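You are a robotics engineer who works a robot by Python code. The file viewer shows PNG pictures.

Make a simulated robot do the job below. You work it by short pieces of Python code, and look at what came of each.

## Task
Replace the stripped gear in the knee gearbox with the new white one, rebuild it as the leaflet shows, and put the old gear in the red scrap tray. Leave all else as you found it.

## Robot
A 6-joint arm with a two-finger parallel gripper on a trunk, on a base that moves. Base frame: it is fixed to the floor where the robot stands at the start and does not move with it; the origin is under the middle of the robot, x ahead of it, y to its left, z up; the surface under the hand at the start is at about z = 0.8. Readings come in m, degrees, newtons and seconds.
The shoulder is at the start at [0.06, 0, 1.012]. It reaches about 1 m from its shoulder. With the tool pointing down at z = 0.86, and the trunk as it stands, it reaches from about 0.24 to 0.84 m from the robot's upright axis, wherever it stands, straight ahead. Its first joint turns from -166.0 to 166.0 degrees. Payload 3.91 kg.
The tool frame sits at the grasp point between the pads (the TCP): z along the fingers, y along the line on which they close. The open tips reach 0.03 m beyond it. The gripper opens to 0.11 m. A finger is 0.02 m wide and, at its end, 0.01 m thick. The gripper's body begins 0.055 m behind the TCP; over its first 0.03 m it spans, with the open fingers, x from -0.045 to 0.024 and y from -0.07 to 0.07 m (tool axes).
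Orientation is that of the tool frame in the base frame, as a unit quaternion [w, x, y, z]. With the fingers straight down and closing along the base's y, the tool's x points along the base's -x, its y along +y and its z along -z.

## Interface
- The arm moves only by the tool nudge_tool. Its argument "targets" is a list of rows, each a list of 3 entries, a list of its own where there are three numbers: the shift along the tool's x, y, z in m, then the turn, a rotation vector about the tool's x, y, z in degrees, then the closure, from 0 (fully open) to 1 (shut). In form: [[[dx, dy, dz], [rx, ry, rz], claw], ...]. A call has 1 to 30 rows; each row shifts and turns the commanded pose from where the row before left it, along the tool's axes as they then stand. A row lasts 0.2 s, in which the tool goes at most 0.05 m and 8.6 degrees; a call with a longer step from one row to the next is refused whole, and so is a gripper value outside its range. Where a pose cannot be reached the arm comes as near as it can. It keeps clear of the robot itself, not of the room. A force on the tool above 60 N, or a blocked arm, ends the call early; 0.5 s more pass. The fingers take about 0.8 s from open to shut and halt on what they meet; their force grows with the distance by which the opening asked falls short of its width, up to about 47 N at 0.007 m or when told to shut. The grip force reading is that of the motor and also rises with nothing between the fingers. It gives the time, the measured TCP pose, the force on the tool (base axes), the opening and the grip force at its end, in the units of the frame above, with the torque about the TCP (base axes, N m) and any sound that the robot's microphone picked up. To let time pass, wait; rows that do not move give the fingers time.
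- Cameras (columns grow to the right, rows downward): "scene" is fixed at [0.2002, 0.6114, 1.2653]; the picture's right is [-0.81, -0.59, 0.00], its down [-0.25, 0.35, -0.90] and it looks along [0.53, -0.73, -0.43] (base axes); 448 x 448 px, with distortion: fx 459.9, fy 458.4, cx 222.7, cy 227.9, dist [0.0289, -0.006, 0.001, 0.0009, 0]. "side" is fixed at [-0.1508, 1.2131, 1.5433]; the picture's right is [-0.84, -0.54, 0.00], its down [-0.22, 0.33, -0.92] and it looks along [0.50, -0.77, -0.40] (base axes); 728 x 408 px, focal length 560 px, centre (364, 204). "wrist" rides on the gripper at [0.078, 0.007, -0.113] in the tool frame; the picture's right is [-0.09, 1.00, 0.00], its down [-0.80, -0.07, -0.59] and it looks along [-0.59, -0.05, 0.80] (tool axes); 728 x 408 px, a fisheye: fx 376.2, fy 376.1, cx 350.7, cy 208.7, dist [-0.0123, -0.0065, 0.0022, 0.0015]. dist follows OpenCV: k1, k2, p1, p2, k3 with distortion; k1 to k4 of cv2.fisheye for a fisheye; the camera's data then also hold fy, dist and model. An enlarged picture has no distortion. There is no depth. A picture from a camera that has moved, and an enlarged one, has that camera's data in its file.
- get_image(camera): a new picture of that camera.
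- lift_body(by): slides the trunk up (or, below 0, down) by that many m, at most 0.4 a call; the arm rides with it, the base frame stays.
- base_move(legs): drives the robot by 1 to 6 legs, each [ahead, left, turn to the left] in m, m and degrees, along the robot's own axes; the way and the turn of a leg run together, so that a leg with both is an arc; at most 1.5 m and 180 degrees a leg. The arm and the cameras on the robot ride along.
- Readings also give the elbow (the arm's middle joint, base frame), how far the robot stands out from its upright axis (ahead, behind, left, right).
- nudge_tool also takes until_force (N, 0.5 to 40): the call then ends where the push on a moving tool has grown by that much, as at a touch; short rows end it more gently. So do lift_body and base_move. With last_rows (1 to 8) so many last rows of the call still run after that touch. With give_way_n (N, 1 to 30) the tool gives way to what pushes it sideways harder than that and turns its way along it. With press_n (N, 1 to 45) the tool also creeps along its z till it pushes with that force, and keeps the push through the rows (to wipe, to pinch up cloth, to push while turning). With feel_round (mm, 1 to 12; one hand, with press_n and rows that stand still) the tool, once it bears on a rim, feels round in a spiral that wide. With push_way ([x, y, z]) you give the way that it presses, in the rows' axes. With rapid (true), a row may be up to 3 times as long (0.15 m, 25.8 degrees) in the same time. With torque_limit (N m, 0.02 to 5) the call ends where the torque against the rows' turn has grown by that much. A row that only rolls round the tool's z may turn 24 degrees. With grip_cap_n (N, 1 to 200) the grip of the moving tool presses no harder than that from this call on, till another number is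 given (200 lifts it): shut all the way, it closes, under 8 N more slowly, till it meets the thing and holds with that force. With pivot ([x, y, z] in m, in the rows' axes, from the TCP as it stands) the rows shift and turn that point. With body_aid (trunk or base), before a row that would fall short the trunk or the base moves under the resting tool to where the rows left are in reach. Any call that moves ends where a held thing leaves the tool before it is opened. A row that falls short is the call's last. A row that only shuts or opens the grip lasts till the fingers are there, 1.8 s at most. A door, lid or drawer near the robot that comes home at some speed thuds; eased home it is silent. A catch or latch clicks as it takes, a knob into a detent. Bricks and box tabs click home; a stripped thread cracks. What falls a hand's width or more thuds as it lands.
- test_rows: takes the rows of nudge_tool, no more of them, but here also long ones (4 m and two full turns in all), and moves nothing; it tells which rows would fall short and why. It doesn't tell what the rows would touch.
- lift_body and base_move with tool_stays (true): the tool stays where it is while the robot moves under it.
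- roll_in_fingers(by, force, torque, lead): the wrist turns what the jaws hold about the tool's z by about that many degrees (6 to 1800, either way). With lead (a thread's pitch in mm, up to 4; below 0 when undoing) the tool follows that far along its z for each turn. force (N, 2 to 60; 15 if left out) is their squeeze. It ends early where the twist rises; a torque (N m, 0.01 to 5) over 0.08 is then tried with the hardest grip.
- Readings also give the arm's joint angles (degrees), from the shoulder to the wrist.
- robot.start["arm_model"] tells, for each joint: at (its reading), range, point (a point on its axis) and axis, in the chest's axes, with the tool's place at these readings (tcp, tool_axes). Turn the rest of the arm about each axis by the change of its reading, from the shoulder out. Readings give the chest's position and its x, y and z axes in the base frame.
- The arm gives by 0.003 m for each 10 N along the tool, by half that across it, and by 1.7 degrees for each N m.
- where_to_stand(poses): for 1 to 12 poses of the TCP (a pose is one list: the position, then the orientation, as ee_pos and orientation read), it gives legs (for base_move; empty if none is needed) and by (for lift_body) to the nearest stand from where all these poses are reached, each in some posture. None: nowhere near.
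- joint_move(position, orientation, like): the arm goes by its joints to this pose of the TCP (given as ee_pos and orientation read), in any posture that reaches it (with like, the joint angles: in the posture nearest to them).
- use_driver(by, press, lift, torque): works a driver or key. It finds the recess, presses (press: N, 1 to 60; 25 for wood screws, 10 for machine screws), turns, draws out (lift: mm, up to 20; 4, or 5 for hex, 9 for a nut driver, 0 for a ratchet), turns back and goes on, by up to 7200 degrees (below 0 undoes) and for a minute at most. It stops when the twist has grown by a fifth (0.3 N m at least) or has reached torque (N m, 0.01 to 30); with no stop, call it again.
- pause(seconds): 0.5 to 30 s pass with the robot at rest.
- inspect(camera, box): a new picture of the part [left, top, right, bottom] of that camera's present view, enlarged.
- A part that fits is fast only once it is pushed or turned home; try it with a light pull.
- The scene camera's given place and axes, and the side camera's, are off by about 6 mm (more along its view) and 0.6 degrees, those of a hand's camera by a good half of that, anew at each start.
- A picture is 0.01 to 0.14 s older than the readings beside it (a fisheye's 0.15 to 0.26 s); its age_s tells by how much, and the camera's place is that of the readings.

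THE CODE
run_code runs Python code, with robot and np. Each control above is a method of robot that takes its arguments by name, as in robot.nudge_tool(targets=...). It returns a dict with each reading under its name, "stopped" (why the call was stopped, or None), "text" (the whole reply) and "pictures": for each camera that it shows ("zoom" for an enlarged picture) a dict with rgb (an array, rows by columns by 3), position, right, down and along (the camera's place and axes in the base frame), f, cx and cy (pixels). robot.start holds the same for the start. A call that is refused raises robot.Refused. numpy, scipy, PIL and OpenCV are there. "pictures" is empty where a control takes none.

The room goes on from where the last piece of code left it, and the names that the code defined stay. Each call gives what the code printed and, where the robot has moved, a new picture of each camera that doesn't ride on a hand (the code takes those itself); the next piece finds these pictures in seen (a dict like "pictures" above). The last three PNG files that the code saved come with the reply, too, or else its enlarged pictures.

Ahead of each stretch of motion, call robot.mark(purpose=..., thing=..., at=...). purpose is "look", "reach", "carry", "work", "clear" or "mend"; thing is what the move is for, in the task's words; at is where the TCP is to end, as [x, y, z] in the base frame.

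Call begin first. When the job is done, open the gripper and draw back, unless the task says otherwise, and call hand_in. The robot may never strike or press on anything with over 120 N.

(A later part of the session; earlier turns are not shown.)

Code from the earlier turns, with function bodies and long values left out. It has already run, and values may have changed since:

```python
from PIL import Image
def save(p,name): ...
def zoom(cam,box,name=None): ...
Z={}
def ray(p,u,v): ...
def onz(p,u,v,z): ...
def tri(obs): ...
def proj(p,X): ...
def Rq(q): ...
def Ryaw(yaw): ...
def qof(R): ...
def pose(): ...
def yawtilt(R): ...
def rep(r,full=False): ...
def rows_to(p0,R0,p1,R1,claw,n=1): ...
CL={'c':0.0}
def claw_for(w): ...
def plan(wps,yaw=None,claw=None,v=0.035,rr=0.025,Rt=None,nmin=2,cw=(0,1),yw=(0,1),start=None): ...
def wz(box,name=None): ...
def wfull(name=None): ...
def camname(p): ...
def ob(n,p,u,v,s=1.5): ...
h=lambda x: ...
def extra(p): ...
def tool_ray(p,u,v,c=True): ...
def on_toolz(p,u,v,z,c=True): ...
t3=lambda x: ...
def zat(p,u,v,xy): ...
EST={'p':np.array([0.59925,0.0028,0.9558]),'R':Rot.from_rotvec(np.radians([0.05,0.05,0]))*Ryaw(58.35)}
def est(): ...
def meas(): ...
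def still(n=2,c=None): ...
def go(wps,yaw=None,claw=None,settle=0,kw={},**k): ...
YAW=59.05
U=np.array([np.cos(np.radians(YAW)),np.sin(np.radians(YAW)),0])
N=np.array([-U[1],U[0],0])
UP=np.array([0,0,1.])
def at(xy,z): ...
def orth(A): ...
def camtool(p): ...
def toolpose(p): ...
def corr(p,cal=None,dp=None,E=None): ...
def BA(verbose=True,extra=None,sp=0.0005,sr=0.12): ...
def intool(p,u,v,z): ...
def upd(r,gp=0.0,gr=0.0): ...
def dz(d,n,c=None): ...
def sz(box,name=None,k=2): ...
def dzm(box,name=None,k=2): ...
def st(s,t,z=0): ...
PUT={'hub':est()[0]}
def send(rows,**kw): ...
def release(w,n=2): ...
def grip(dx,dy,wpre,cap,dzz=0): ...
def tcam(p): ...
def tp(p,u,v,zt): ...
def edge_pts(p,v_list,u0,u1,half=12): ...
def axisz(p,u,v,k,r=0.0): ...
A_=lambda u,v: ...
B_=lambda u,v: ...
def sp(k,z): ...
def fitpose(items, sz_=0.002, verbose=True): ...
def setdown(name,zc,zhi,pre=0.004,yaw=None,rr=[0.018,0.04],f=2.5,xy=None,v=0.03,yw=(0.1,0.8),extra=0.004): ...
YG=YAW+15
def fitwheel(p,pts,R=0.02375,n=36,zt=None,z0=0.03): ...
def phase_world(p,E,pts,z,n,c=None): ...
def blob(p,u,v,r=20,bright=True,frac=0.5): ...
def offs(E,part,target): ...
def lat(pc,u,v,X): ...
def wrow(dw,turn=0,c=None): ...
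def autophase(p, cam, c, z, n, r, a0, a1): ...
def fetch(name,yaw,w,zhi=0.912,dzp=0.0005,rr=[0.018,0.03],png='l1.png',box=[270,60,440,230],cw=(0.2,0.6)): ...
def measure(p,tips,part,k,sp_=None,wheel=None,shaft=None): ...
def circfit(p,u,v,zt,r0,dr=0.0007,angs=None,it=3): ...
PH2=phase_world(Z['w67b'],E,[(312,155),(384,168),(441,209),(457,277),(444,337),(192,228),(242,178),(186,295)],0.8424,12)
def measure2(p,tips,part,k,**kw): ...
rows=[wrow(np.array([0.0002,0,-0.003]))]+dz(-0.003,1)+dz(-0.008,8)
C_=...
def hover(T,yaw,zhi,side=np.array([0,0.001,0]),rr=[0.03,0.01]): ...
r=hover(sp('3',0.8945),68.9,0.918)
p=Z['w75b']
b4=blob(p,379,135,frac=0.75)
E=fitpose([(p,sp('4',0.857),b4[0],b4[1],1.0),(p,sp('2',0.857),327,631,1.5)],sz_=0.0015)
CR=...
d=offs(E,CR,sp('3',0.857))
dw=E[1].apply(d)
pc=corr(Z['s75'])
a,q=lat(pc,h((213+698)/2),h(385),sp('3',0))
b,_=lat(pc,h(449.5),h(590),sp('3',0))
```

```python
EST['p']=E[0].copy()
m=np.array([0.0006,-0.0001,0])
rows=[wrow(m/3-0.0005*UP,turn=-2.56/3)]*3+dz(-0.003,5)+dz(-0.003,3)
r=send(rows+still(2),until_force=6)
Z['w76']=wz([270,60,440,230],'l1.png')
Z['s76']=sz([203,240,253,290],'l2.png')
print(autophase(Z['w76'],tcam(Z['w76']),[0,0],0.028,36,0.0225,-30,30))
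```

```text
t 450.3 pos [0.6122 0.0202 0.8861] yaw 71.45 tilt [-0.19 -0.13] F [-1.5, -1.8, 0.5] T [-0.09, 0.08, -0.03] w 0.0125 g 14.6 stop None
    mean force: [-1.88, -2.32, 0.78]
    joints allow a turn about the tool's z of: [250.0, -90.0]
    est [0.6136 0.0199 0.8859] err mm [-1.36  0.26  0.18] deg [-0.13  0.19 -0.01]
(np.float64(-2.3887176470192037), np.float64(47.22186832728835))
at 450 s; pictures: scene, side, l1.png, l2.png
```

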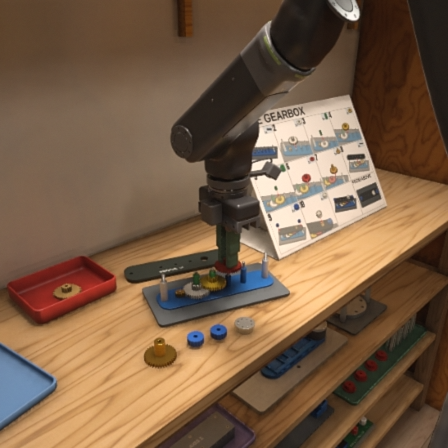

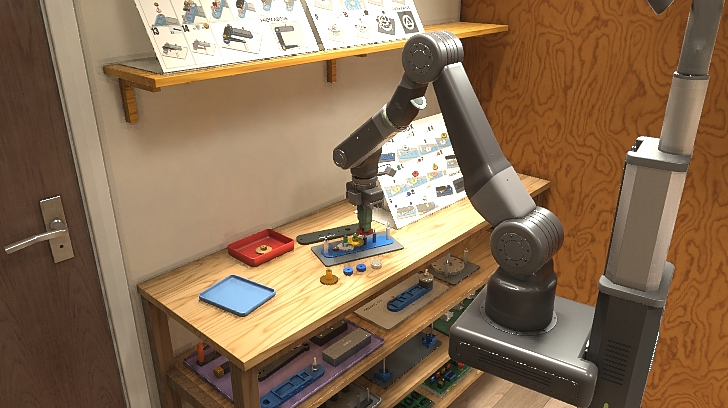

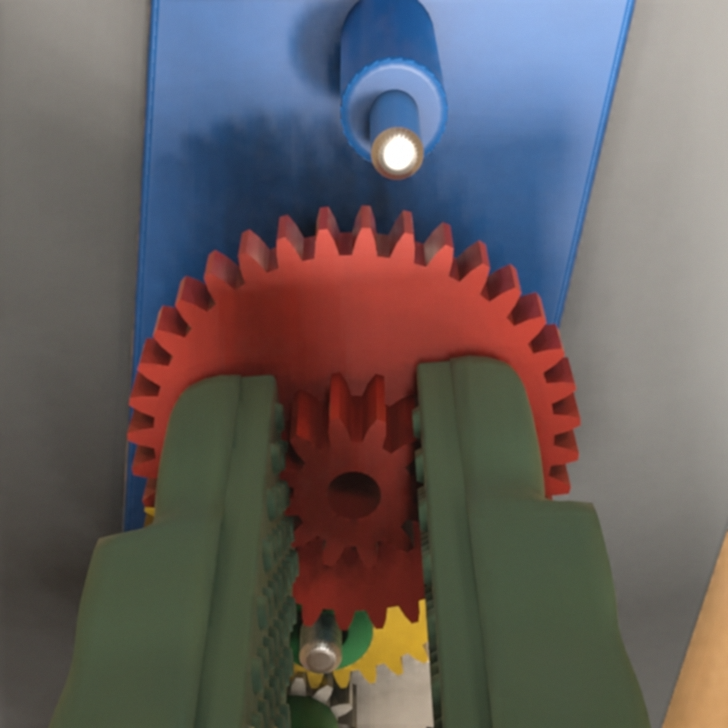

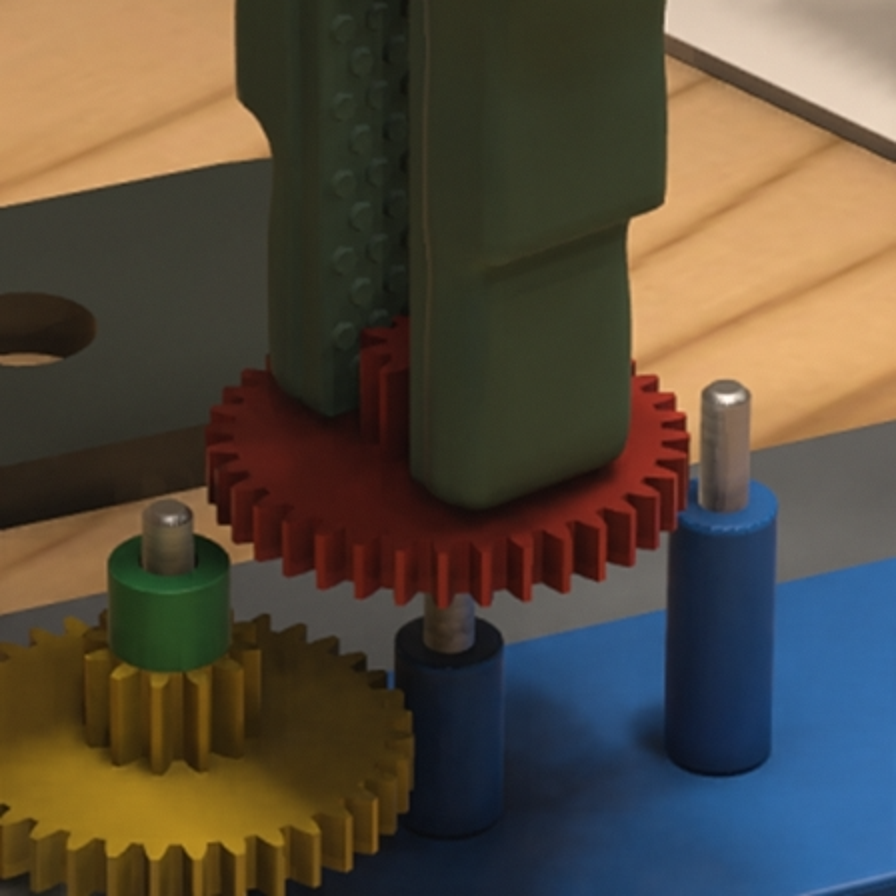

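```python
rows=[wrow(np.array([-0.0002,-0.00025,-0.002]))]*2+dz(-0.017,17)
r=send(rows,until_force=6)
assert r['stopped'] and abs(est()[0][2]-0.8695)<0.003
EST['p'][2]=0.5*(EST['p'][2]+0.8695)
robot.mark(purpose='clear',thing='red gear',at=list(sp('3',0.90)))
r=send(release(0.030,1)+still(1,claw_for(0.030)))
Z['w77']=wz([270,60,440,230],'l2.png')
robot.mark(purpose='reach',thing='output gear',at=list(PUT['out']))
Z['w78']=fetch('out',YAW,0.032,rr=[0.015,0.03],dzp=0.001)
Z['s78']=sz([195,250,255,310],'l3.png')
```

```text
t 454.7 pos [0.6137 0.0192 0.869 ] yaw 71.45 tilt [-0.25 -0.04] F [0.1, -1.0, -0.8] T [-0.04, 0.01, 0.02] w 0.0125 g 15.0 stop stopped in row 19: the force on the tool changed by as much as was asked; the commanded pose now lies on the row's line, as far along as the tool got
    joints allow a turn about the tool's z of: [250.0, -90.0]
    stopped in row 19: the force on the tool changed by as much as was asked; the commanded pose now lies on the row's line, as far along as the tool got
    est [0.6132 0.0194 0.869 ] err mm [ 0.54 -0.24  0.  ] deg [-0.04  0.25 -0.01]
t 455.5 pos [0.6137 0.0197 0.8681] yaw 71.45 tilt [-0.19 -0.13] F [0.3, -0.8, 0.6] T [0.0, -0.01, 0.03] w 0.03 g 0.1 stop None
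    mean force: [0.06, -0.56, -0.21]
    joints allow a turn about the tool's z of: [250.0, -90.0]
    est [0.6132 0.0194 0.8693] err mm [ 0.54  0.26 -1.15] deg [-0.13  0.19 -0.01]
t 459.0 pos [0.594  0.2173 0.8401] yaw 58.92 tilt [0.1  0.06] F [0.0, -0.1, 0.7] T [-0.01, -0.04, -0.01] w 0.0321 g 0.1 stop None
    mean force: [-0.03, -0.12, -0.2]
    joints allow a turn about the tool's z of: [210.0, -130.0]
    est [0.5935 0.2194 0.8409] err mm [ 0.46 -2.05 -0.85] deg [ 0.06 -0.1  -0.13]
at 459 s; pictures: scene, side, l2.png, l1.png, l3.png
```

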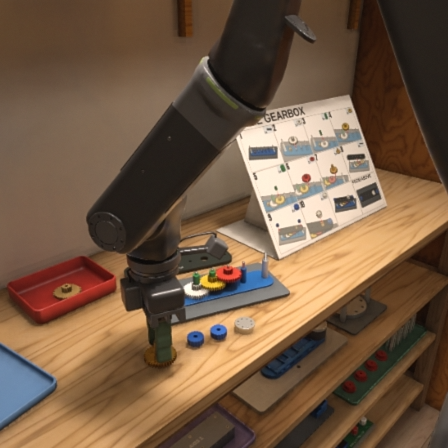

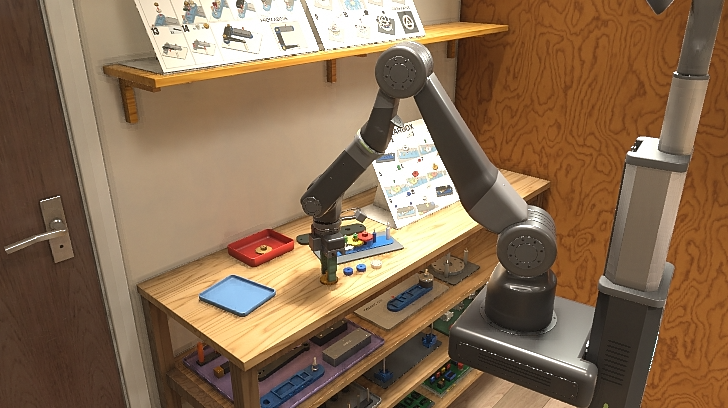

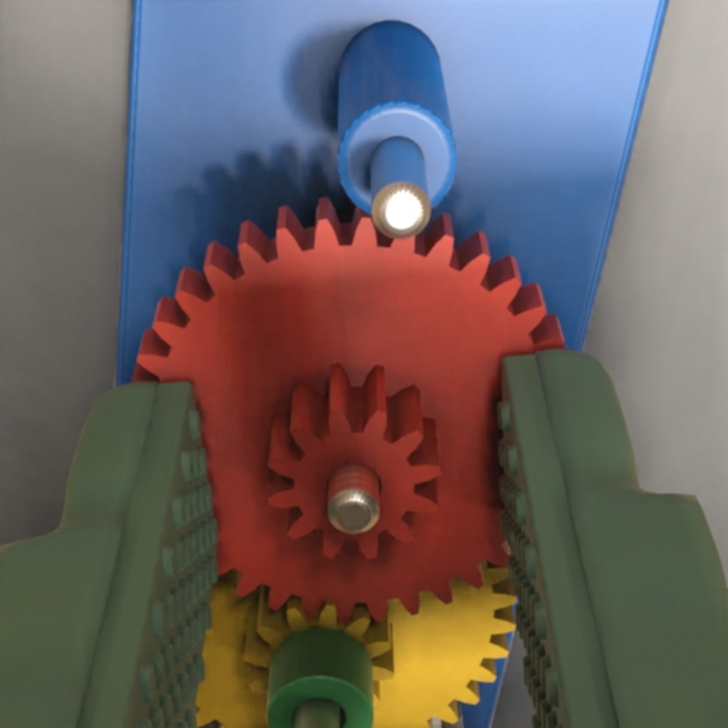

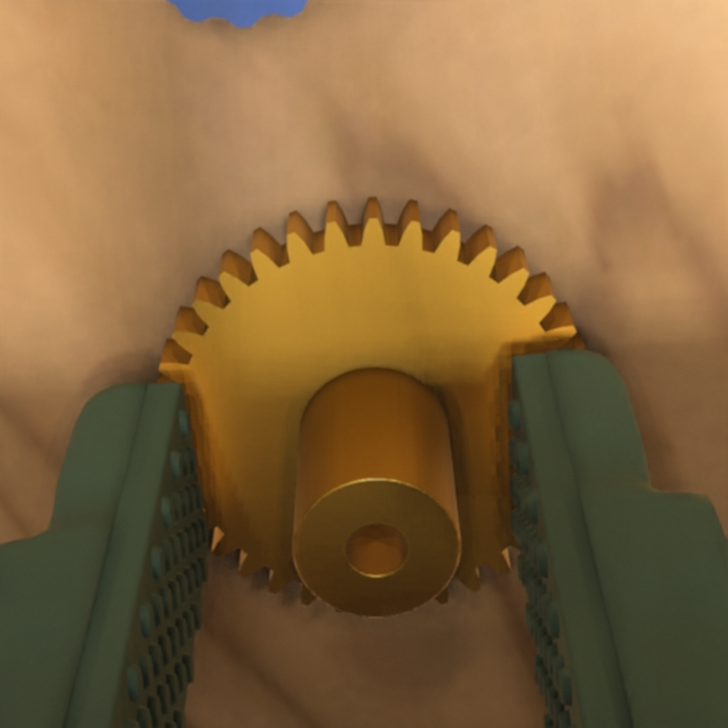

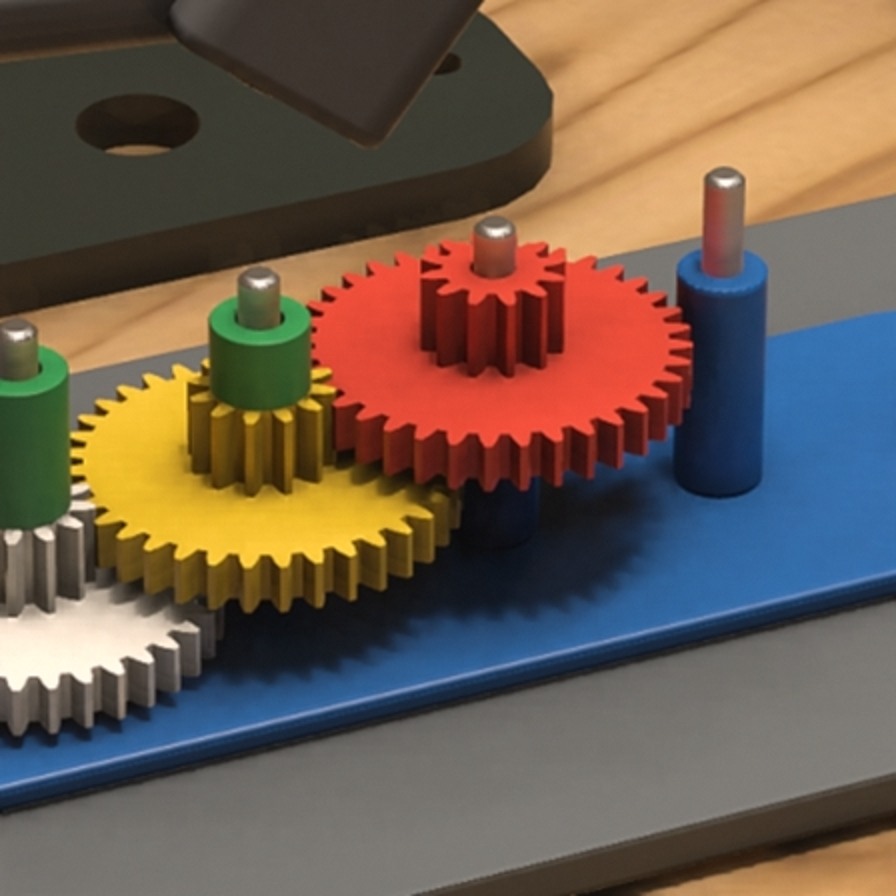

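```python
p=Z['w77'];E77=fitpose([(p,sp('4',0.857),401.5,209.5,1.0),(p,sp('3',0.857),353,514,1.0)],sz_=0.0015)
PH3=phase_world(p,E77,[(337,415),(380,415),(419,434),(439,468),(434,507),(409,540),(369,558),(327,556),(291,535),(270,501),(272,463),(298,432)],0.8512,12)
d=tp(Z['w78'],377,549.5,0.0088);print(d*1000)
r=grip(0.0,float(d[1]),0.023,20)
Z['w79']=wz([270,60,440,230])
phi=autophase(Z['w79'],tcam(Z['w79']),[0,0],0.0315,36,0.0225,-30,30)[0]
yaw=YAW+(5-PH3/3)+phi;yaw-=10*round((yaw-62)/10);print(phi,yaw)
robot.mark(purpose='carry',thing='output gear',at=list(sp('4',0.882)))
r=hover(sp('4',0.8985),yaw,0.922)
Z['w80']=wz([260,0,460,200],'l1.png')
Z['w80b']=wz([270,60,440,230],'l3.png')
Z['s80']=sz([218,232,268,282],'l2.png')
print(proj(corr(Z['w80'],E=est()),[sp('B',0.867),sp('4',0.857),sp('3',0.857)]))
print(autophase(Z['w80b'],tcam(Z['w80b']),[0,0],0.0315,36,0.0225,-30,30))
```

```text
fit s 75.77 t 0.79 z 868.86 yaw 71.65 tilt [-0.19 -0.09] res [-0.2  0.1  0.2 -0.1] sd z 0.54
centre s,t 74.51 0.6 r 0.00841 phase to U -10.36 coh 0.95
[-0.4562  2.0317  8.8   ]
t 460.8 pos [0.5935 0.2205 0.84  ] yaw 58.98 tilt [-0.04 -0.16] F [0.2, -1.0, 2.2] T [-0.02, -0.01, -0.01] w 0.0155 g 16.3 stop None
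    mean force: [0.16, -0.02, 0.72]
    joints allow a turn about the tool's z of: [210.0, -130.0]
    est [0.5918 0.2204 0.8409] err mm [ 1.7   0.1  -0.95] deg [-0.16  0.04 -0.07]
4.541734798691275 62.046639020697214
t 465.2 pos [ 0.5987 -0.005   0.898 ] yaw 61.75 tilt [ 0.12 -0.2 ] F [0.2, -0.8, -1.7] T [0.0, 0.01, -0.01] w 0.0155 g 16.5 stop None
    mean force: [0.21, 0.16, -1.16]
    joints allow a turn about the tool's z of: [240.0, -100.0]
    est [ 0.5979 -0.0057  0.8985] err mm [ 0.81  0.66 -0.5 ] deg [-0.2  -0.12 -0.3 ]
[[321.9854 247.0555]
 [334.6356 556.4532]
 [340.9275 727.8777]]
(np.float64(4.5249136124265625), np.float64(80.66715514062071))
at 465 s; pictures: scene, side, l1.png, l3.png, l2.png
```

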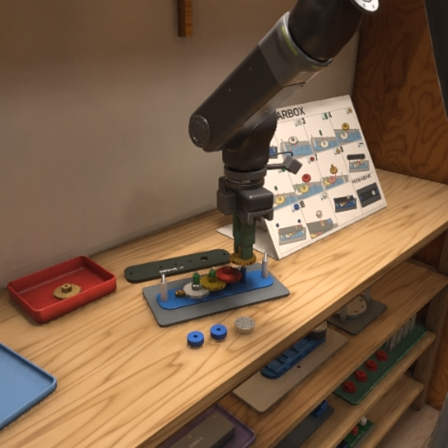

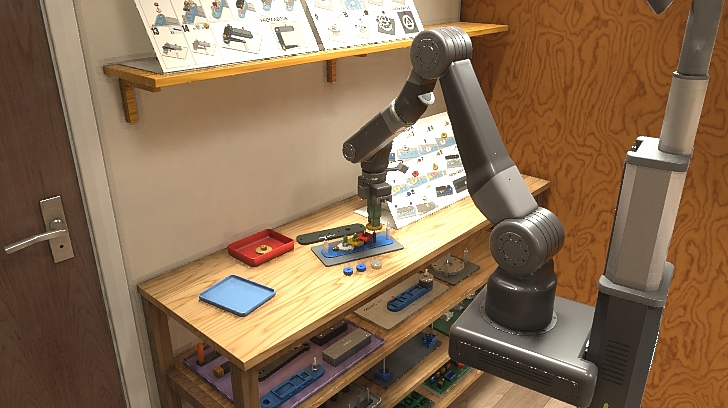

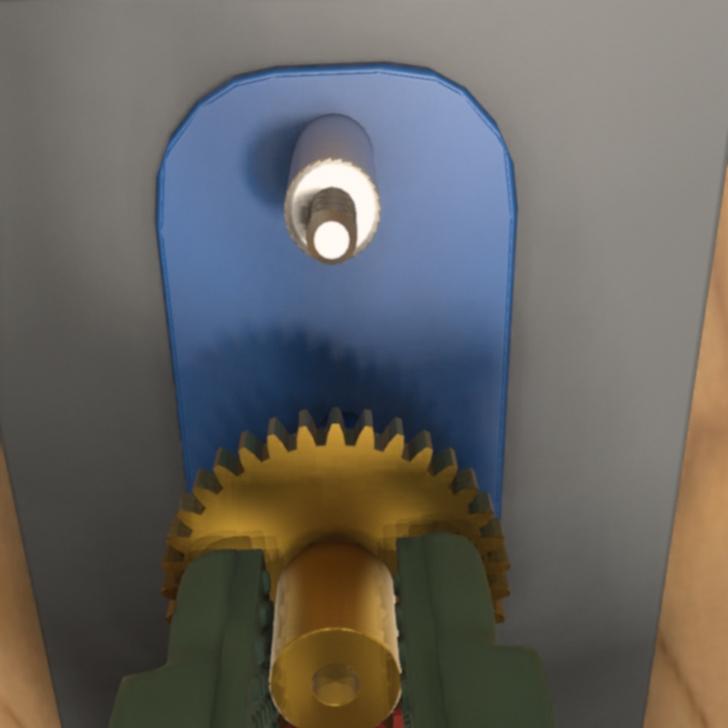

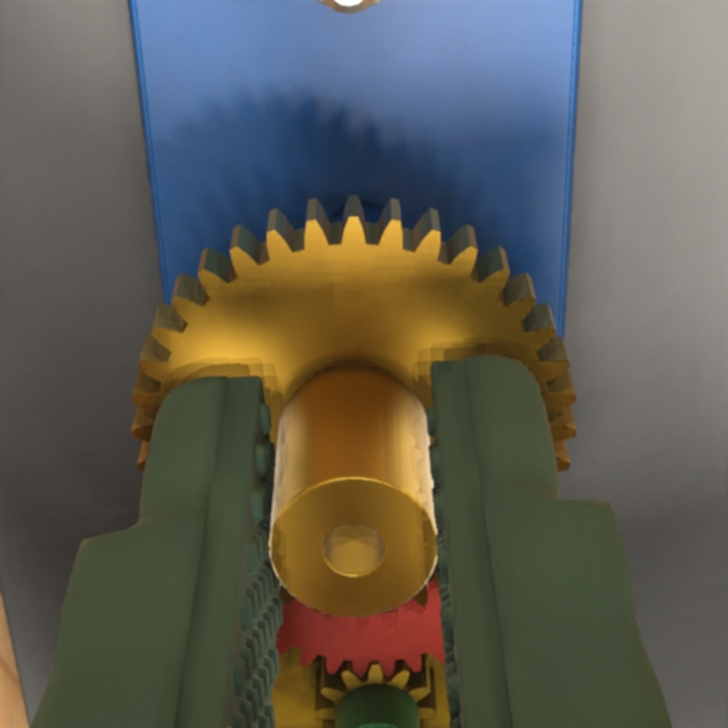

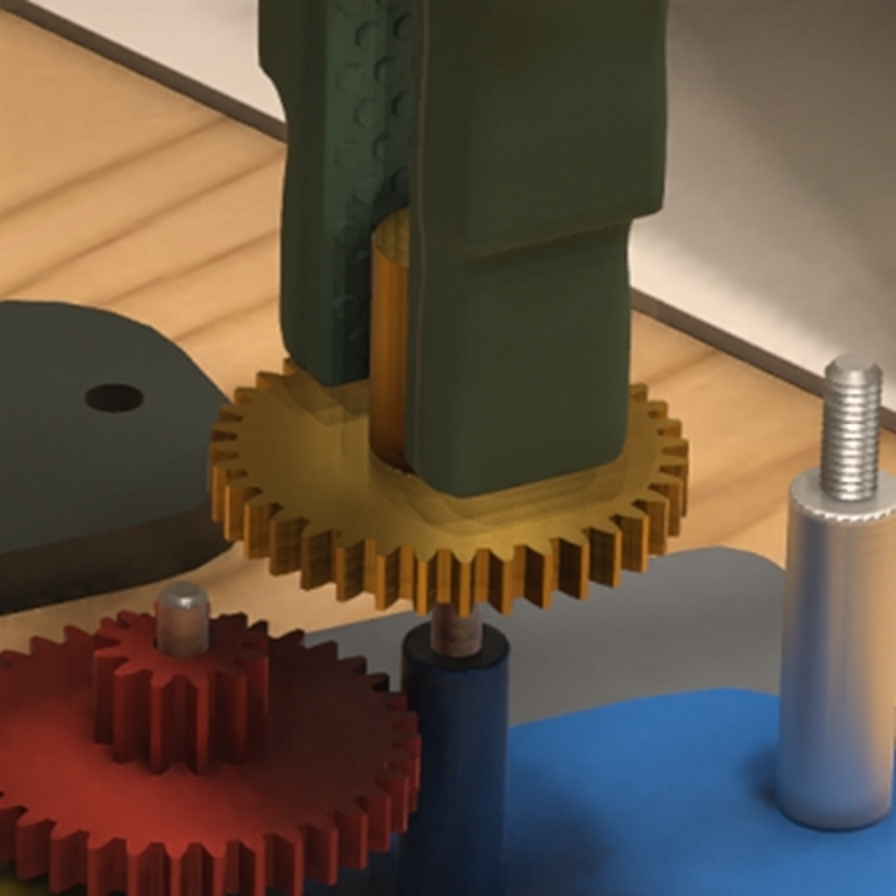

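```python
p=Z['w80'];bB=blob(p,331,241,r=22,frac=0.75);print(bB)
Z['w80c']=wz([300,190,420,290],'l1.png')
print(proj(corr(Z['w80c'],E=est()),[sp('3',0.857),sp('2',0.857),sp('1',0.857)]))
E=fitpose([(p,sp('B',0.867),331.5,241,1.0)],sz_=0.0007)
CO=np.array([-0.0003,-0.0001,0.0315])
d=offs(E,CO,sp('4',0.857));dw=E[1].apply(d);print('world',dw*1000,'U',dw@U*1000,'N',dw@N*1000)
pc=corr(Z['s80']);a,q=lat(pc,h((208+689)/2),h(455),sp('4',0));b,_=lat(pc,h(457),h(630),sp('4',0));print('scene along q',b-a,q,'wrist',dw[:2]@q*1000)
```

```text
(331.1881496881497, 239.58419958419958, 962)
[[330.6246 121.1191]
 [340.4907 389.925 ]
 [348.7652 615.3669]]
fit s 44.93 t -0.68 z 898.34 yaw 61.80 tilt [ 0.07 -0.14] res [-0.  0.] sd z 0.70
target - part, tool axes (mm) [1.11 1.31 9.84]
world [-1.6689 -0.3827 -9.8385] U -1.1864983247484406 N 1.2344826886387095
scene along q -1.198491208900029 [0.8402 0.5423] wrist -1.6097497238941658
at 465 s; pictures: l1.png
```

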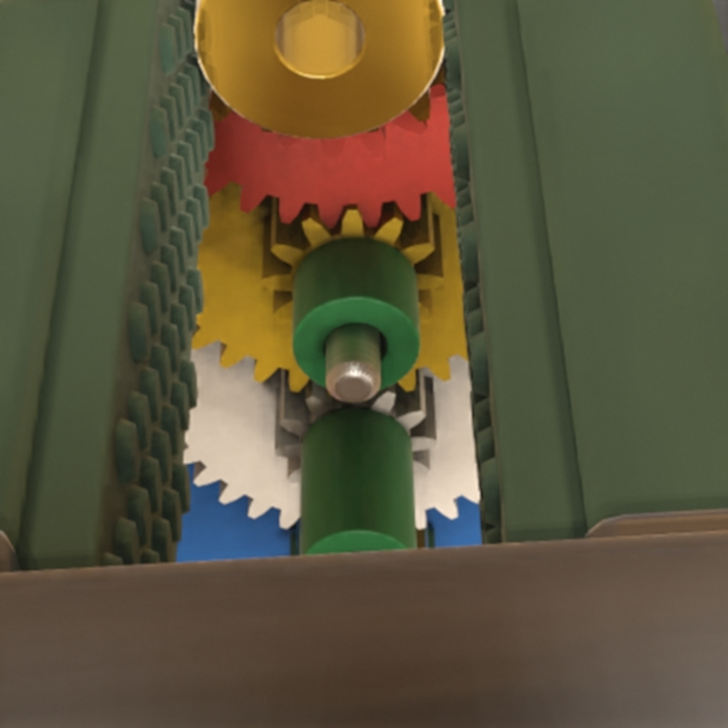

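```python
E=fitpose([(p,sp('B',0.867),331.5,241,1.0),(Z['w80c'],sp('2',0.857),352.5,386,2.0)],sz_=0.001)
d=offs(E,CO,sp('4',0.857));dw=E[1].apply(d);print('world',dw*1000,'wrist along q',dw[:2]@q*1000)
dw[:2]+=q*0.5*((b-a)/1000-dw[:2]@q);m=np.array([dw[0],dw[1],0]);print(m)
turn=((5-PH3/3)-(yawtilt(E[1])[0]-YAW-4.52)+5)%10-5;print('turn',turn)
EST['p']=E[0].copy()
rows=[wrow(m/5-0.0005*UP,turn=-turn/5)]*5+still(1)+dz(-0.003,5)+dz(-0.003,3)
r=send(rows+still(2),until_force=6)
Z['w81']=wz([260,0,460,200],'l1.png');Z['w81c']=wz([300,190,420,290],'l3.png')
Z['s81']=sz([218,232,268,282],'l2.png')
```

```text
fit s 44.92 t -0.47 z 898.40 yaw 62.04 tilt [ 0.07 -0.14] res [-0.1 -0.   0.1  0. ] sd z 0.44
target - part, tool axes (mm) [1.11 1.11 9.9 ]
world [-1.4902 -0.4805 -9.9032] wrist along q -1.5126690777477592
[-0.0014 -0.0004  0.    ]
turn -0.01900711381872
t 468.4 pos [ 0.5959 -0.0059  0.894 ] yaw 61.85 tilt [ 0.31 -0.08] F [1.0, -0.7, -0.6] T [0.03, -0.11, 0.03] w 0.0155 g 16.5 stop stopped in row 14: the force on the tool changed by as much as was asked; the commanded pose now lies on the row's line, as far along as the tool got
    joints allow a turn about the tool's z of: [240.0, -100.0]
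    stopped in row 14: the force on the tool changed by as much as was asked; the commanded pose now lies on the row's line, as far along as the tool got
    est [ 0.5978 -0.006   0.894 ] err mm [-1.85  0.12  0.  ] deg [-0.08 -0.31 -0.18]
at 468 s; pictures: scene, side, l1.png, l3.png, l2.png
```

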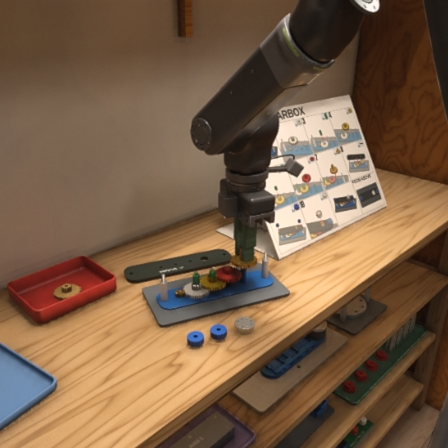

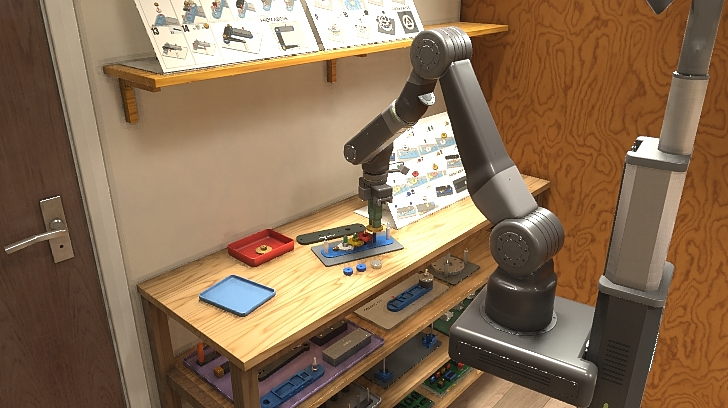

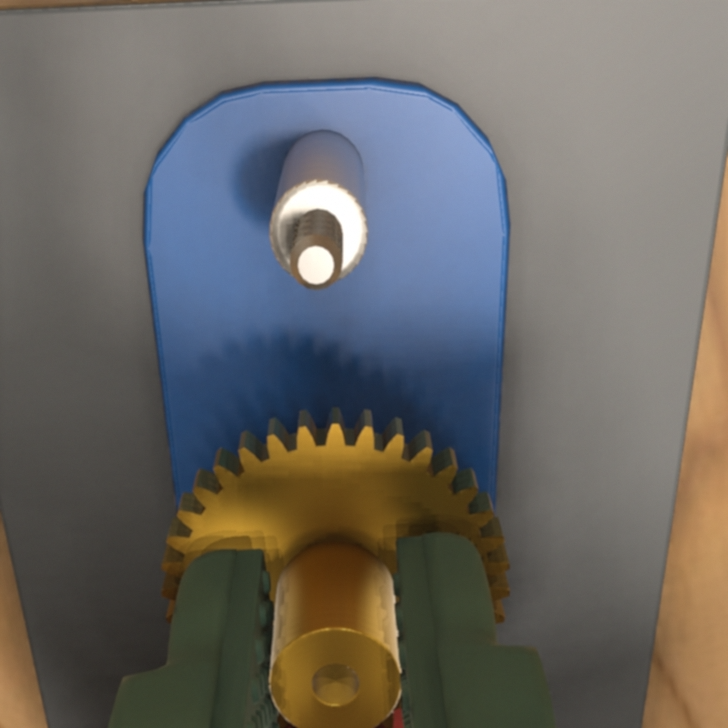

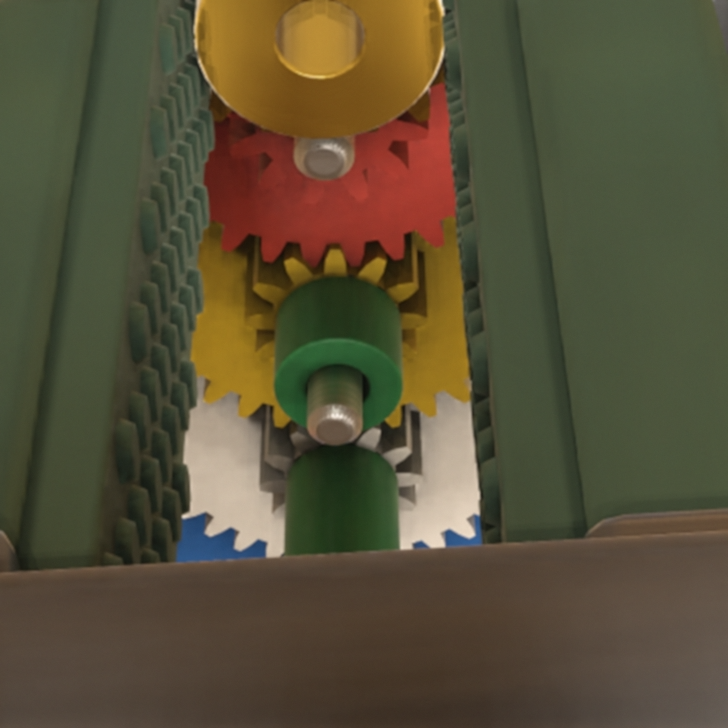

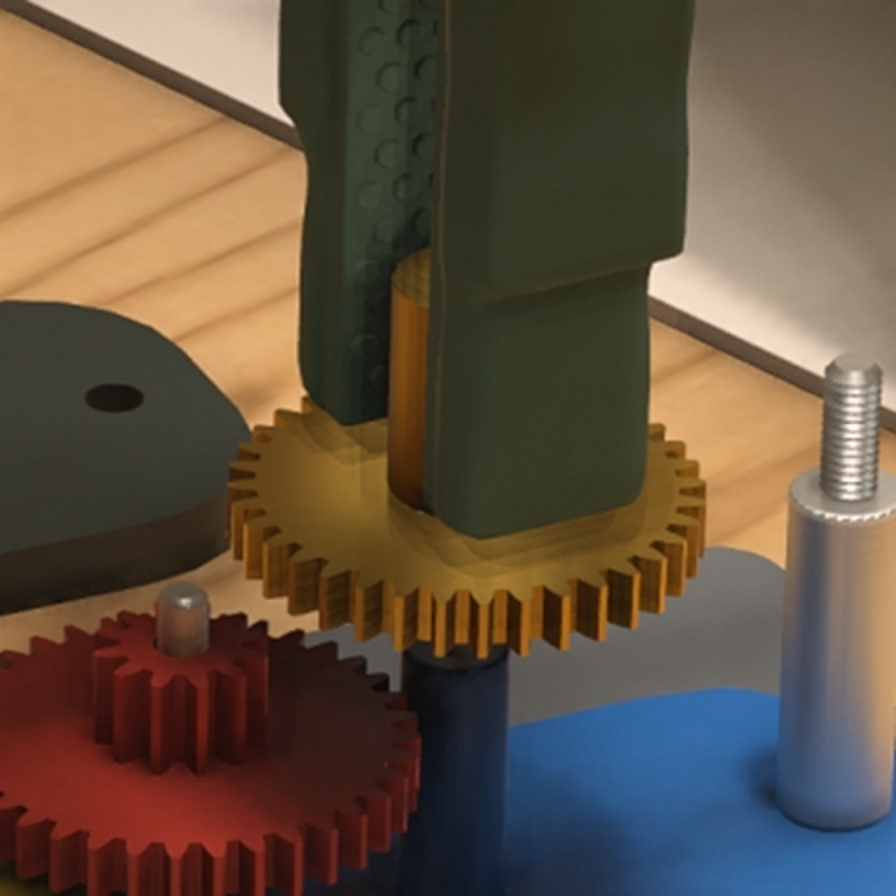

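```python
p=Z['w81']
E=fitpose([(p,sp('B',0.867),316,265.5,1.0),(Z['w81c'],sp('2',0.857),335,427,2.0),(Z['w81c'],sp('3',0.857),324.5,159,2.0)],sz_=0.001)
d=offs(E,CO,sp('4',0.857));dw=E[1].apply(d);print('world',dw*1000,'wrist along q',dw[:2]@q*1000)
pc=corr(Z['s81']);a,q=lat(pc,h((228+707)/2),h(495),sp('4',0));print('scene',b-a)
dw[:2]+=q*0.5*((b-a)/1000-dw[:2]@q);m=np.array([dw[0],dw[1],0]);print(m)
EST['p']=np.array([E[0][0],E[0][1],0.8942])
rows=[wrow(m/3-0.00025*UP)]*3+still(1)+dz(-0.002,3)+dz(-0.003,3)
r=send(rows+still(2),until_force=6)
Z['w82']=wz([260,0,460,200],'l1.png')
Z['s82']=sz([218,232,268,282],'l2.png')
```

```text
fit s 43.27 t 1.39 z 894.35 yaw 62.01 tilt [ 0.4  -0.09] res [-0.  -0.1  0.1  0.3 -0.  -0. ] sd z 0.39
target - part, tool axes (mm) [-0.31 -0.67  5.85]
world [ 0.7762 -0.0524 -5.8482] wrist along q 0.6237615687884331
scene 0.7728768979687902
[ 0.0008 -0.      0.    ]
t 470.9 pos [ 0.597  -0.0067  0.8885] yaw 61.75 tilt [0.35 0.08] F [0.1, 2.6, -0.9] T [0.12, -0.04, 0.01] w 0.0155 g 16.9 stop None
    mean force: [0.46, 2.45, -1.17]
    joints allow a turn about the tool's z of: [240.0, -100.0]
    est [ 0.5975 -0.0061  0.8884] err mm [-0.5  -0.61  0.05] deg [ 0.08 -0.35 -0.28]
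at 471 s; pictures: scene, side, l1.png, l2.png
```

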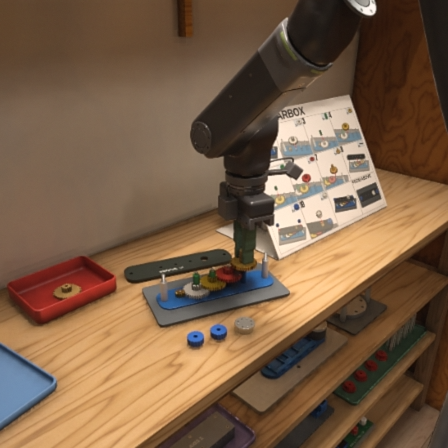

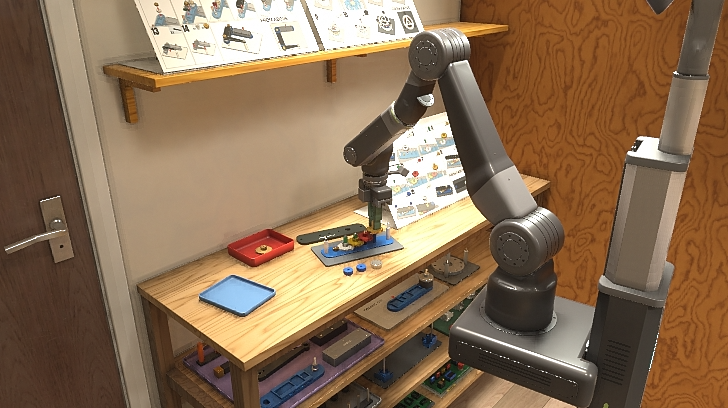

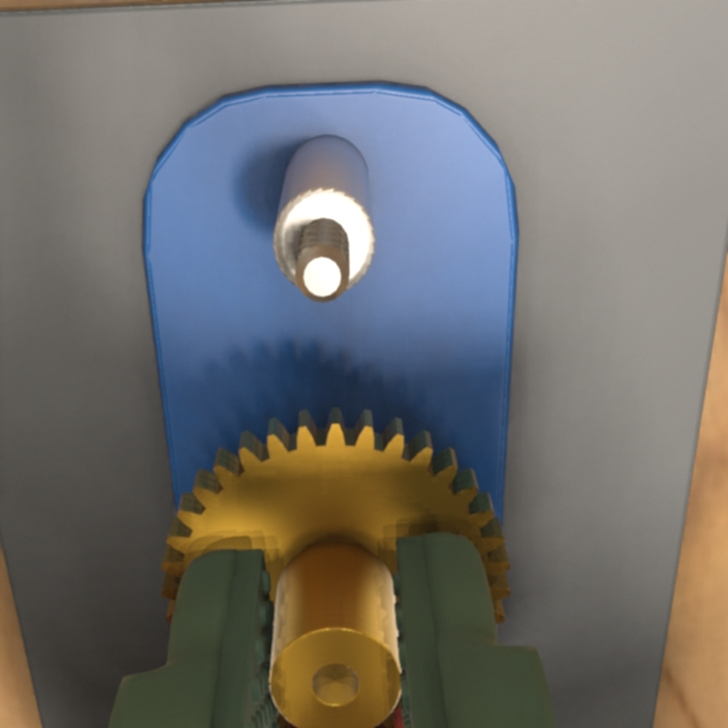

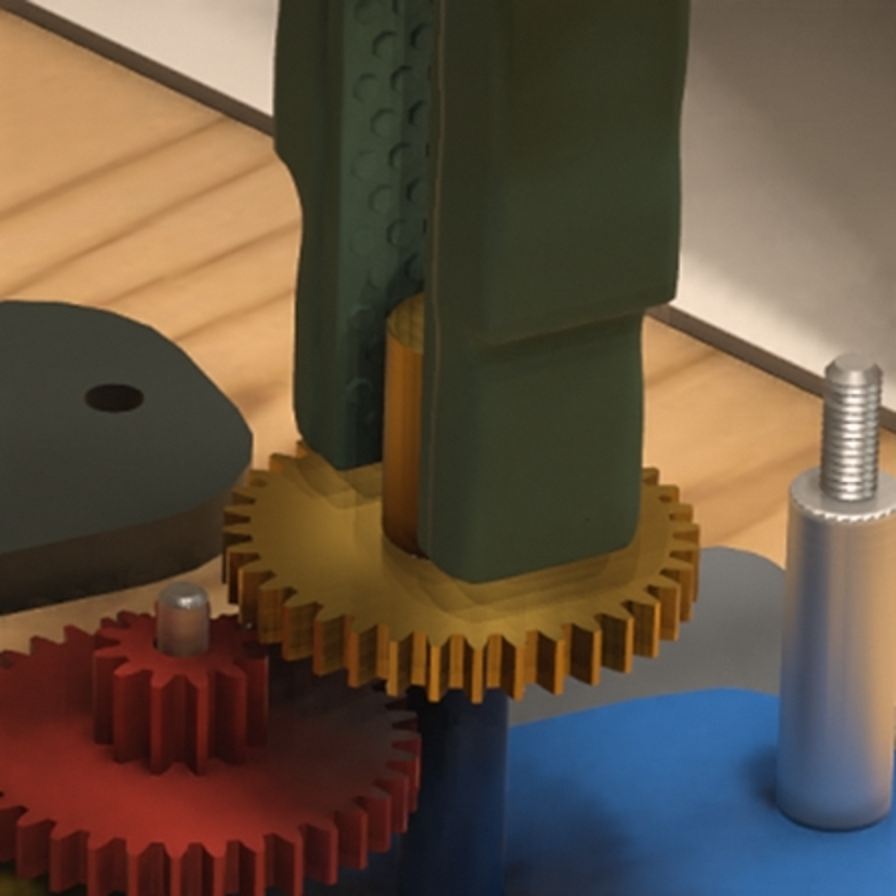

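```python
rows=[wrow(np.array([0.0,0.0002,-0.001]))]*2+dz(-0.009,9)
r=send(rows,until_force=6)
assert r['stopped'] and abs(est()[0][2]-0.8818)<0.0025
EST['p'][2]=0.5*(EST['p'][2]+0.8818)
robot.mark(purpose='clear',thing='output gear',at=list(sp('4',0.92)))
r=send(release(0.032,1)+still(1,claw_for(0.032)))
Z['w83']=wz([270,60,440,230],'l2.png')
robot.mark(purpose='reach',thing='top plate',at=list(PUT['plate']))
Z['w84']=fetch('plate',YAW-0.2,0.074,zhi=0.922,rr=[0.018,0.03],dzp=0.0012,box=[230,0,480,250],cw=(0.15,0.5))
Z['s84a']=sz([140,235,215,310]);Z['s84b']=sz([210,225,285,300])
Image.fromarray(np.hstack([Z['s84a']['rgb'],Z['s84b']['rgb']])).resize((1792,896),Image.BICUBIC).save('l3.png')
```

```text
t 473.5 pos [ 0.5968 -0.0073  0.8812] yaw 61.75 tilt [ 0.47 -0.12] F [1.8, 0.4, -0.2] T [0.01, -0.07, -0.01] w 0.0155 g 16.6 stop stopped in row 10: the force on the tool changed by as much as was asked; the commanded pose now lies on the row's line, as far along as the tool got
    joints allow a turn about the tool's z of: [240.0, -100.0]
    stopped in row 10: the force on the tool changed by as much as was asked; the commanded pose now lies on the row's line, as far along as the tool got
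    est [ 0.5975 -0.0057  0.8812] err mm [-0.7  -1.61  0.  ] deg [-0.12 -0.47 -0.28]
t 474.5 pos [ 0.5962 -0.0065  0.8821] yaw 61.75 tilt [ 0.41 -0.02] F [0.4, -0.6, -0.1] T [-0.04, -0.03, 0.01] w 0.0314 g 0.1 stop None
    mean force: [1.18, 0.31, -0.59]
    joints allow a turn about the tool's z of: [240.0, -100.0]
    est [ 0.5975 -0.0057  0.8815] err mm [-1.3  -0.81  0.6 ] deg [-0.02 -0.41 -0.28]
t 477.7 pos [0.7391 0.0053 0.8318] yaw 58.92 tilt [-0.26 -0.01] F [-0.3, 0.6, 0.3] T [0.0, -0.04, -0.01] w 0.0742 g 0.1 stop None
    mean force: [0.01, 0.07, -0.16]
    joints allow a turn about the tool's z of: [230.0, -100.0]
    est [0.739  0.005  0.8327] err mm [ 0.07  0.28 -0.9 ] deg [-0.01  0.26  0.07]
at 478 s; pictures: scene, side, l2.png, l1.png, l3.png
```

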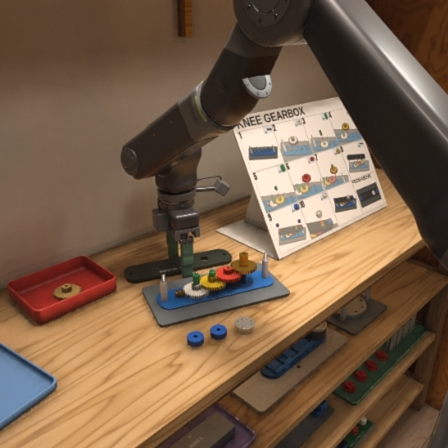

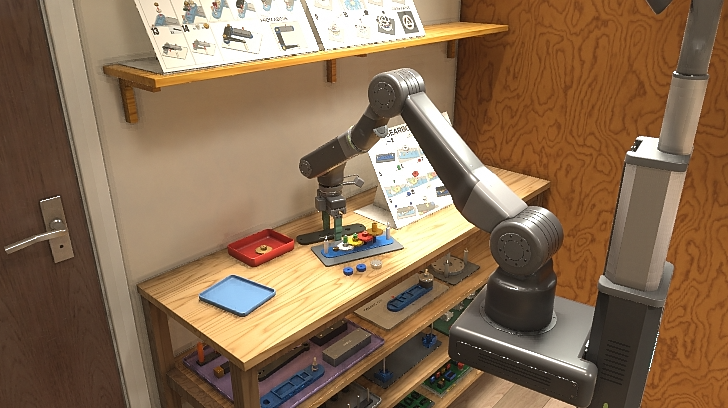

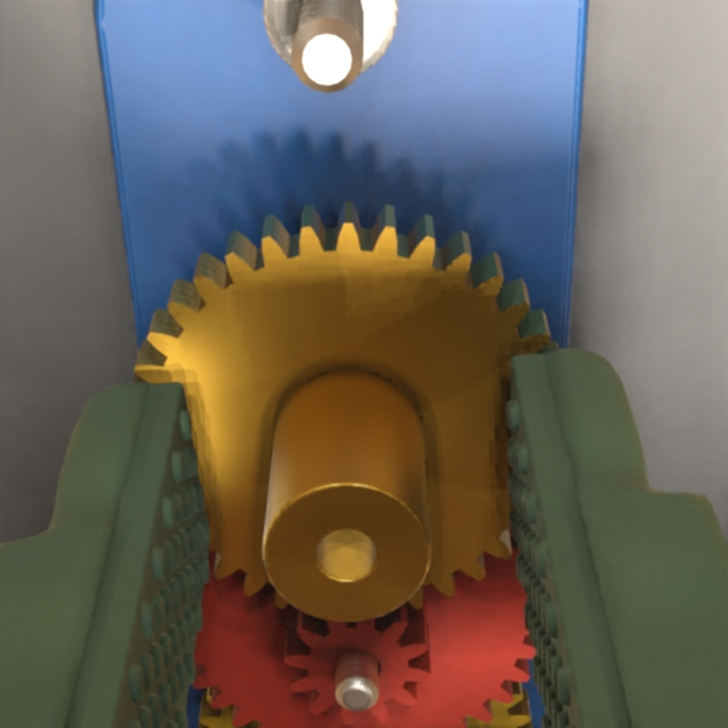

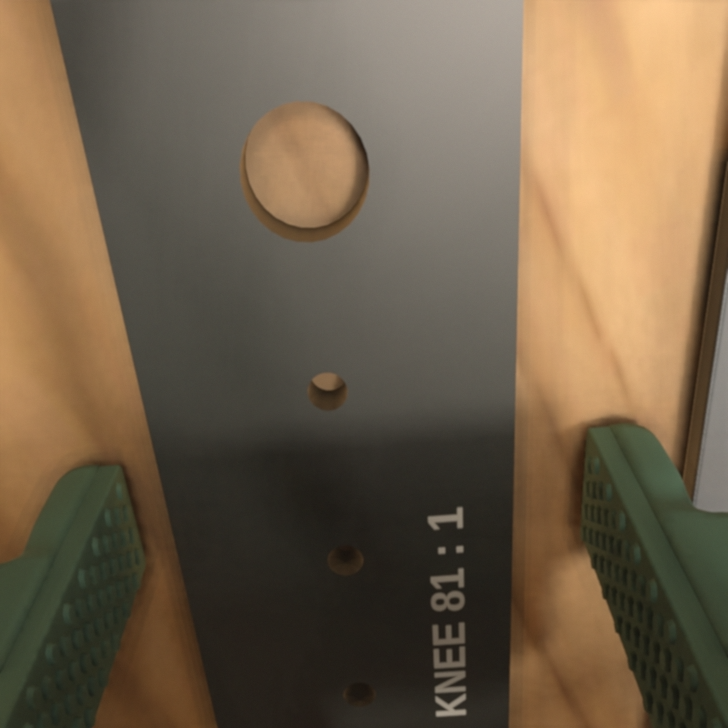

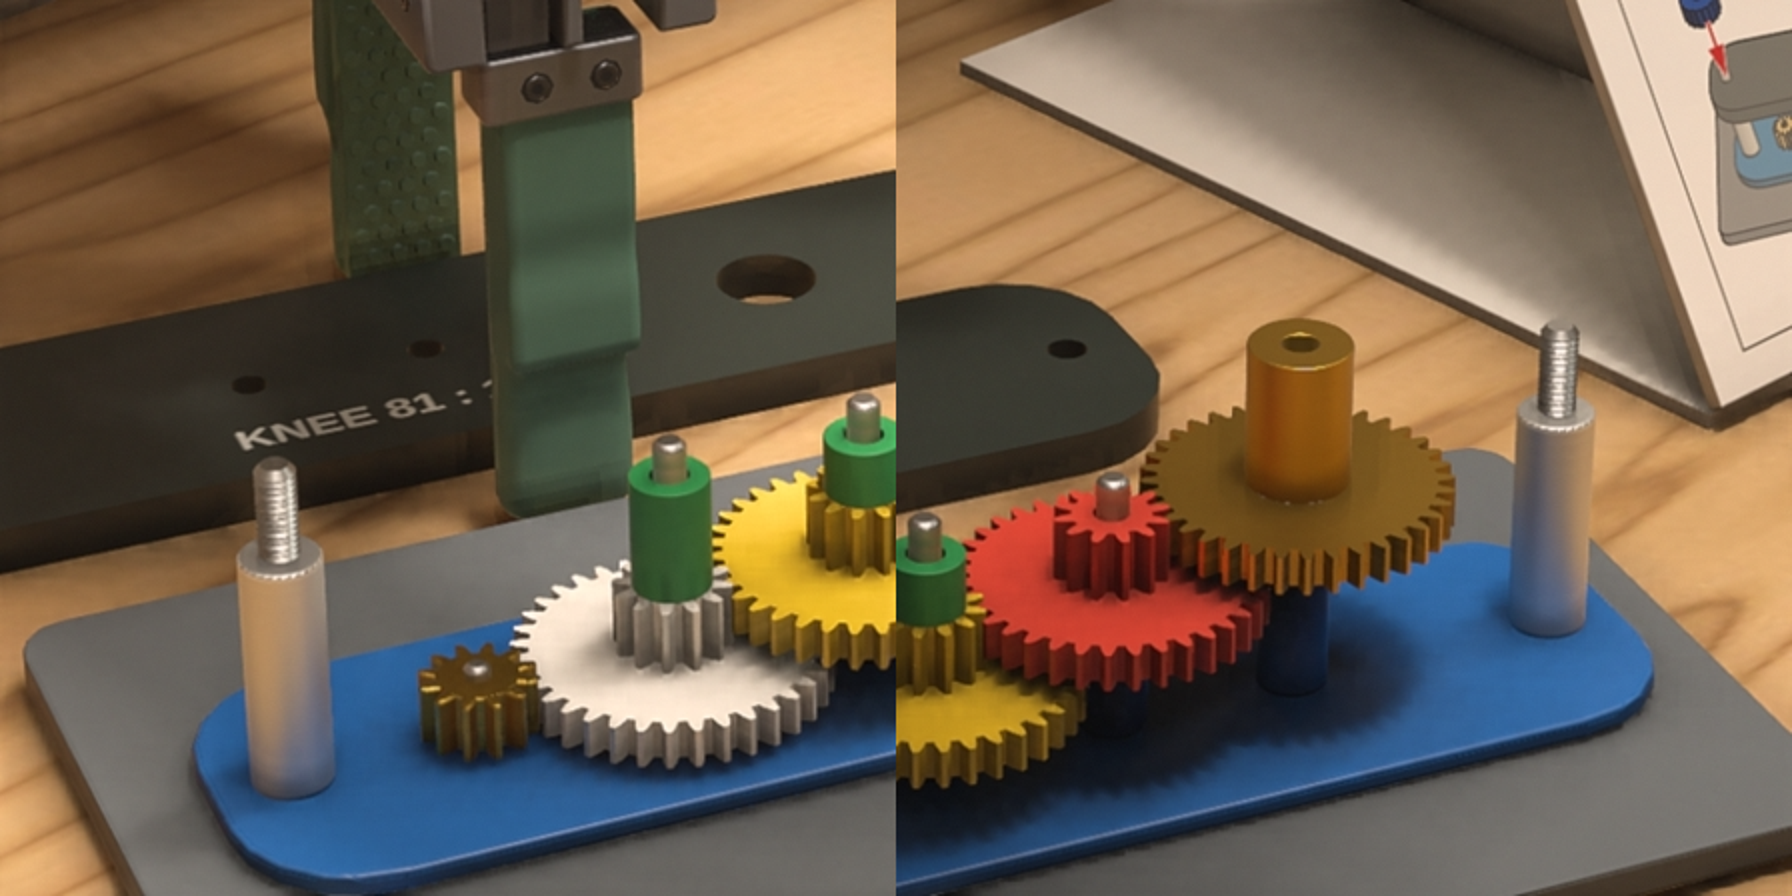

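```python
def plate_in_hand(p,g,zt=0.0205):
    o=[]
    for (u,v),r0 in zip(g,(0.0085,0.0029,0.0029,0.0029)):
        c,r_,e=circfit(p,u,v,zt,r0,dr=0.0006);o.append(c);print('  ',(c*1000).round(2),round(r_*1000,2),round(e,3))
    o=np.array(o);k=0.090/np.linalg.norm(o[0]-o[3]);cp=tcam(p)['position'];o=cp+(o-cp)*k
    print('scaled',(o*1000).round(2).tolist(),'slope deg',np.degrees(np.polyfit(o[:,0],o[:,1],1)[0]))
    return o
H21=plate_in_hand(Z['w21'],[(323,168),(344,390),(360,560),(372,695)])
H84=plate_in_hand(Z['w84'],[(305,171),(327.5,391),(345,560),(358.5,694)])
dy=float(np.interp(0,H84[::-1,0],H84[::-1,1]))
rows=[[[0,dy/2,0.0002],[0,0,0],claw_for(0.066)],[[0,dy/2,0.0002],[0,0,0],claw_for(0.062)],[[0,0,0],[0,0,0],claw_for(0.062)],[[0,0,0],[0,0,0],1.0]]+still(2,1.0)
r=send(rows,grip_cap_n=38)
Z['w85']=wz([230,0,480,250],'l1.png')
H85=plate_in_hand(Z['w85'],[(323,169),(344,390),(360,560),(372,695)])
```

```text
[51.9  -0.03 20.5 ] 8.43 0.024
   [21.94 -0.1  20.5 ] 2.94 0.042
   [-8.14 -0.21 20.5 ] 3.04 0.038
   [-38.27  -0.37  20.5 ] 2.79 0.073
scaled [[51.94, -0.01, 20.25], [22.04, -0.09, 20.25], [-7.98, -0.19, 20.25], [-38.05, -0.36, 20.25]] slope deg 0.21754456224843002
   [51.66 -2.39 20.5 ] 8.34 0.029
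   [21.93 -2.49 20.5 ] 2.91 0.054
   [-7.91 -2.59 20.5 ] 3.01 0.044
   [-37.94  -2.69  20.5 ] 2.74 0.095
scaled [[51.55, -2.43, 21.08], [21.69, -2.53, 21.08], [-8.29, -2.62, 21.08], [-38.45, -2.73, 21.08]] slope deg 0.1922011003930888
t 479.5 pos [0.741  0.003  0.8313] yaw 58.98 tilt [ 0.06 -0.1 ] F [-0.7, -0.7, 0.1] T [-0.02, -0.04, -0.03] w 0.0552 g 34.9 stop None
    mean force: [0.19, 0.25, -0.21]
    joints allow a turn about the tool's z of: [230.0, -100.0]
    est [0.7412 0.0037 0.8323] err mm [-0.25 -0.67 -1.  ] deg [-0.1  -0.06  0.13]
   [51.55 -0.01 20.5 ] 8.4 0.032
   [21.66 -0.11 20.5 ] 2.93 0.045
   [-8.32 -0.21 20.5 ] 3.02 0.057
   [-38.57  -0.33  20.5 ] 2.7 0.089
scaled [[51.59, -0.0, 20.32], [21.74, -0.1, 20.32], [-8.2, -0.2, 20.32], [-38.41, -0.32, 20.32]] slope deg 0.20046909443604372
at 480 s; pictures: scene, side, l1.png
```

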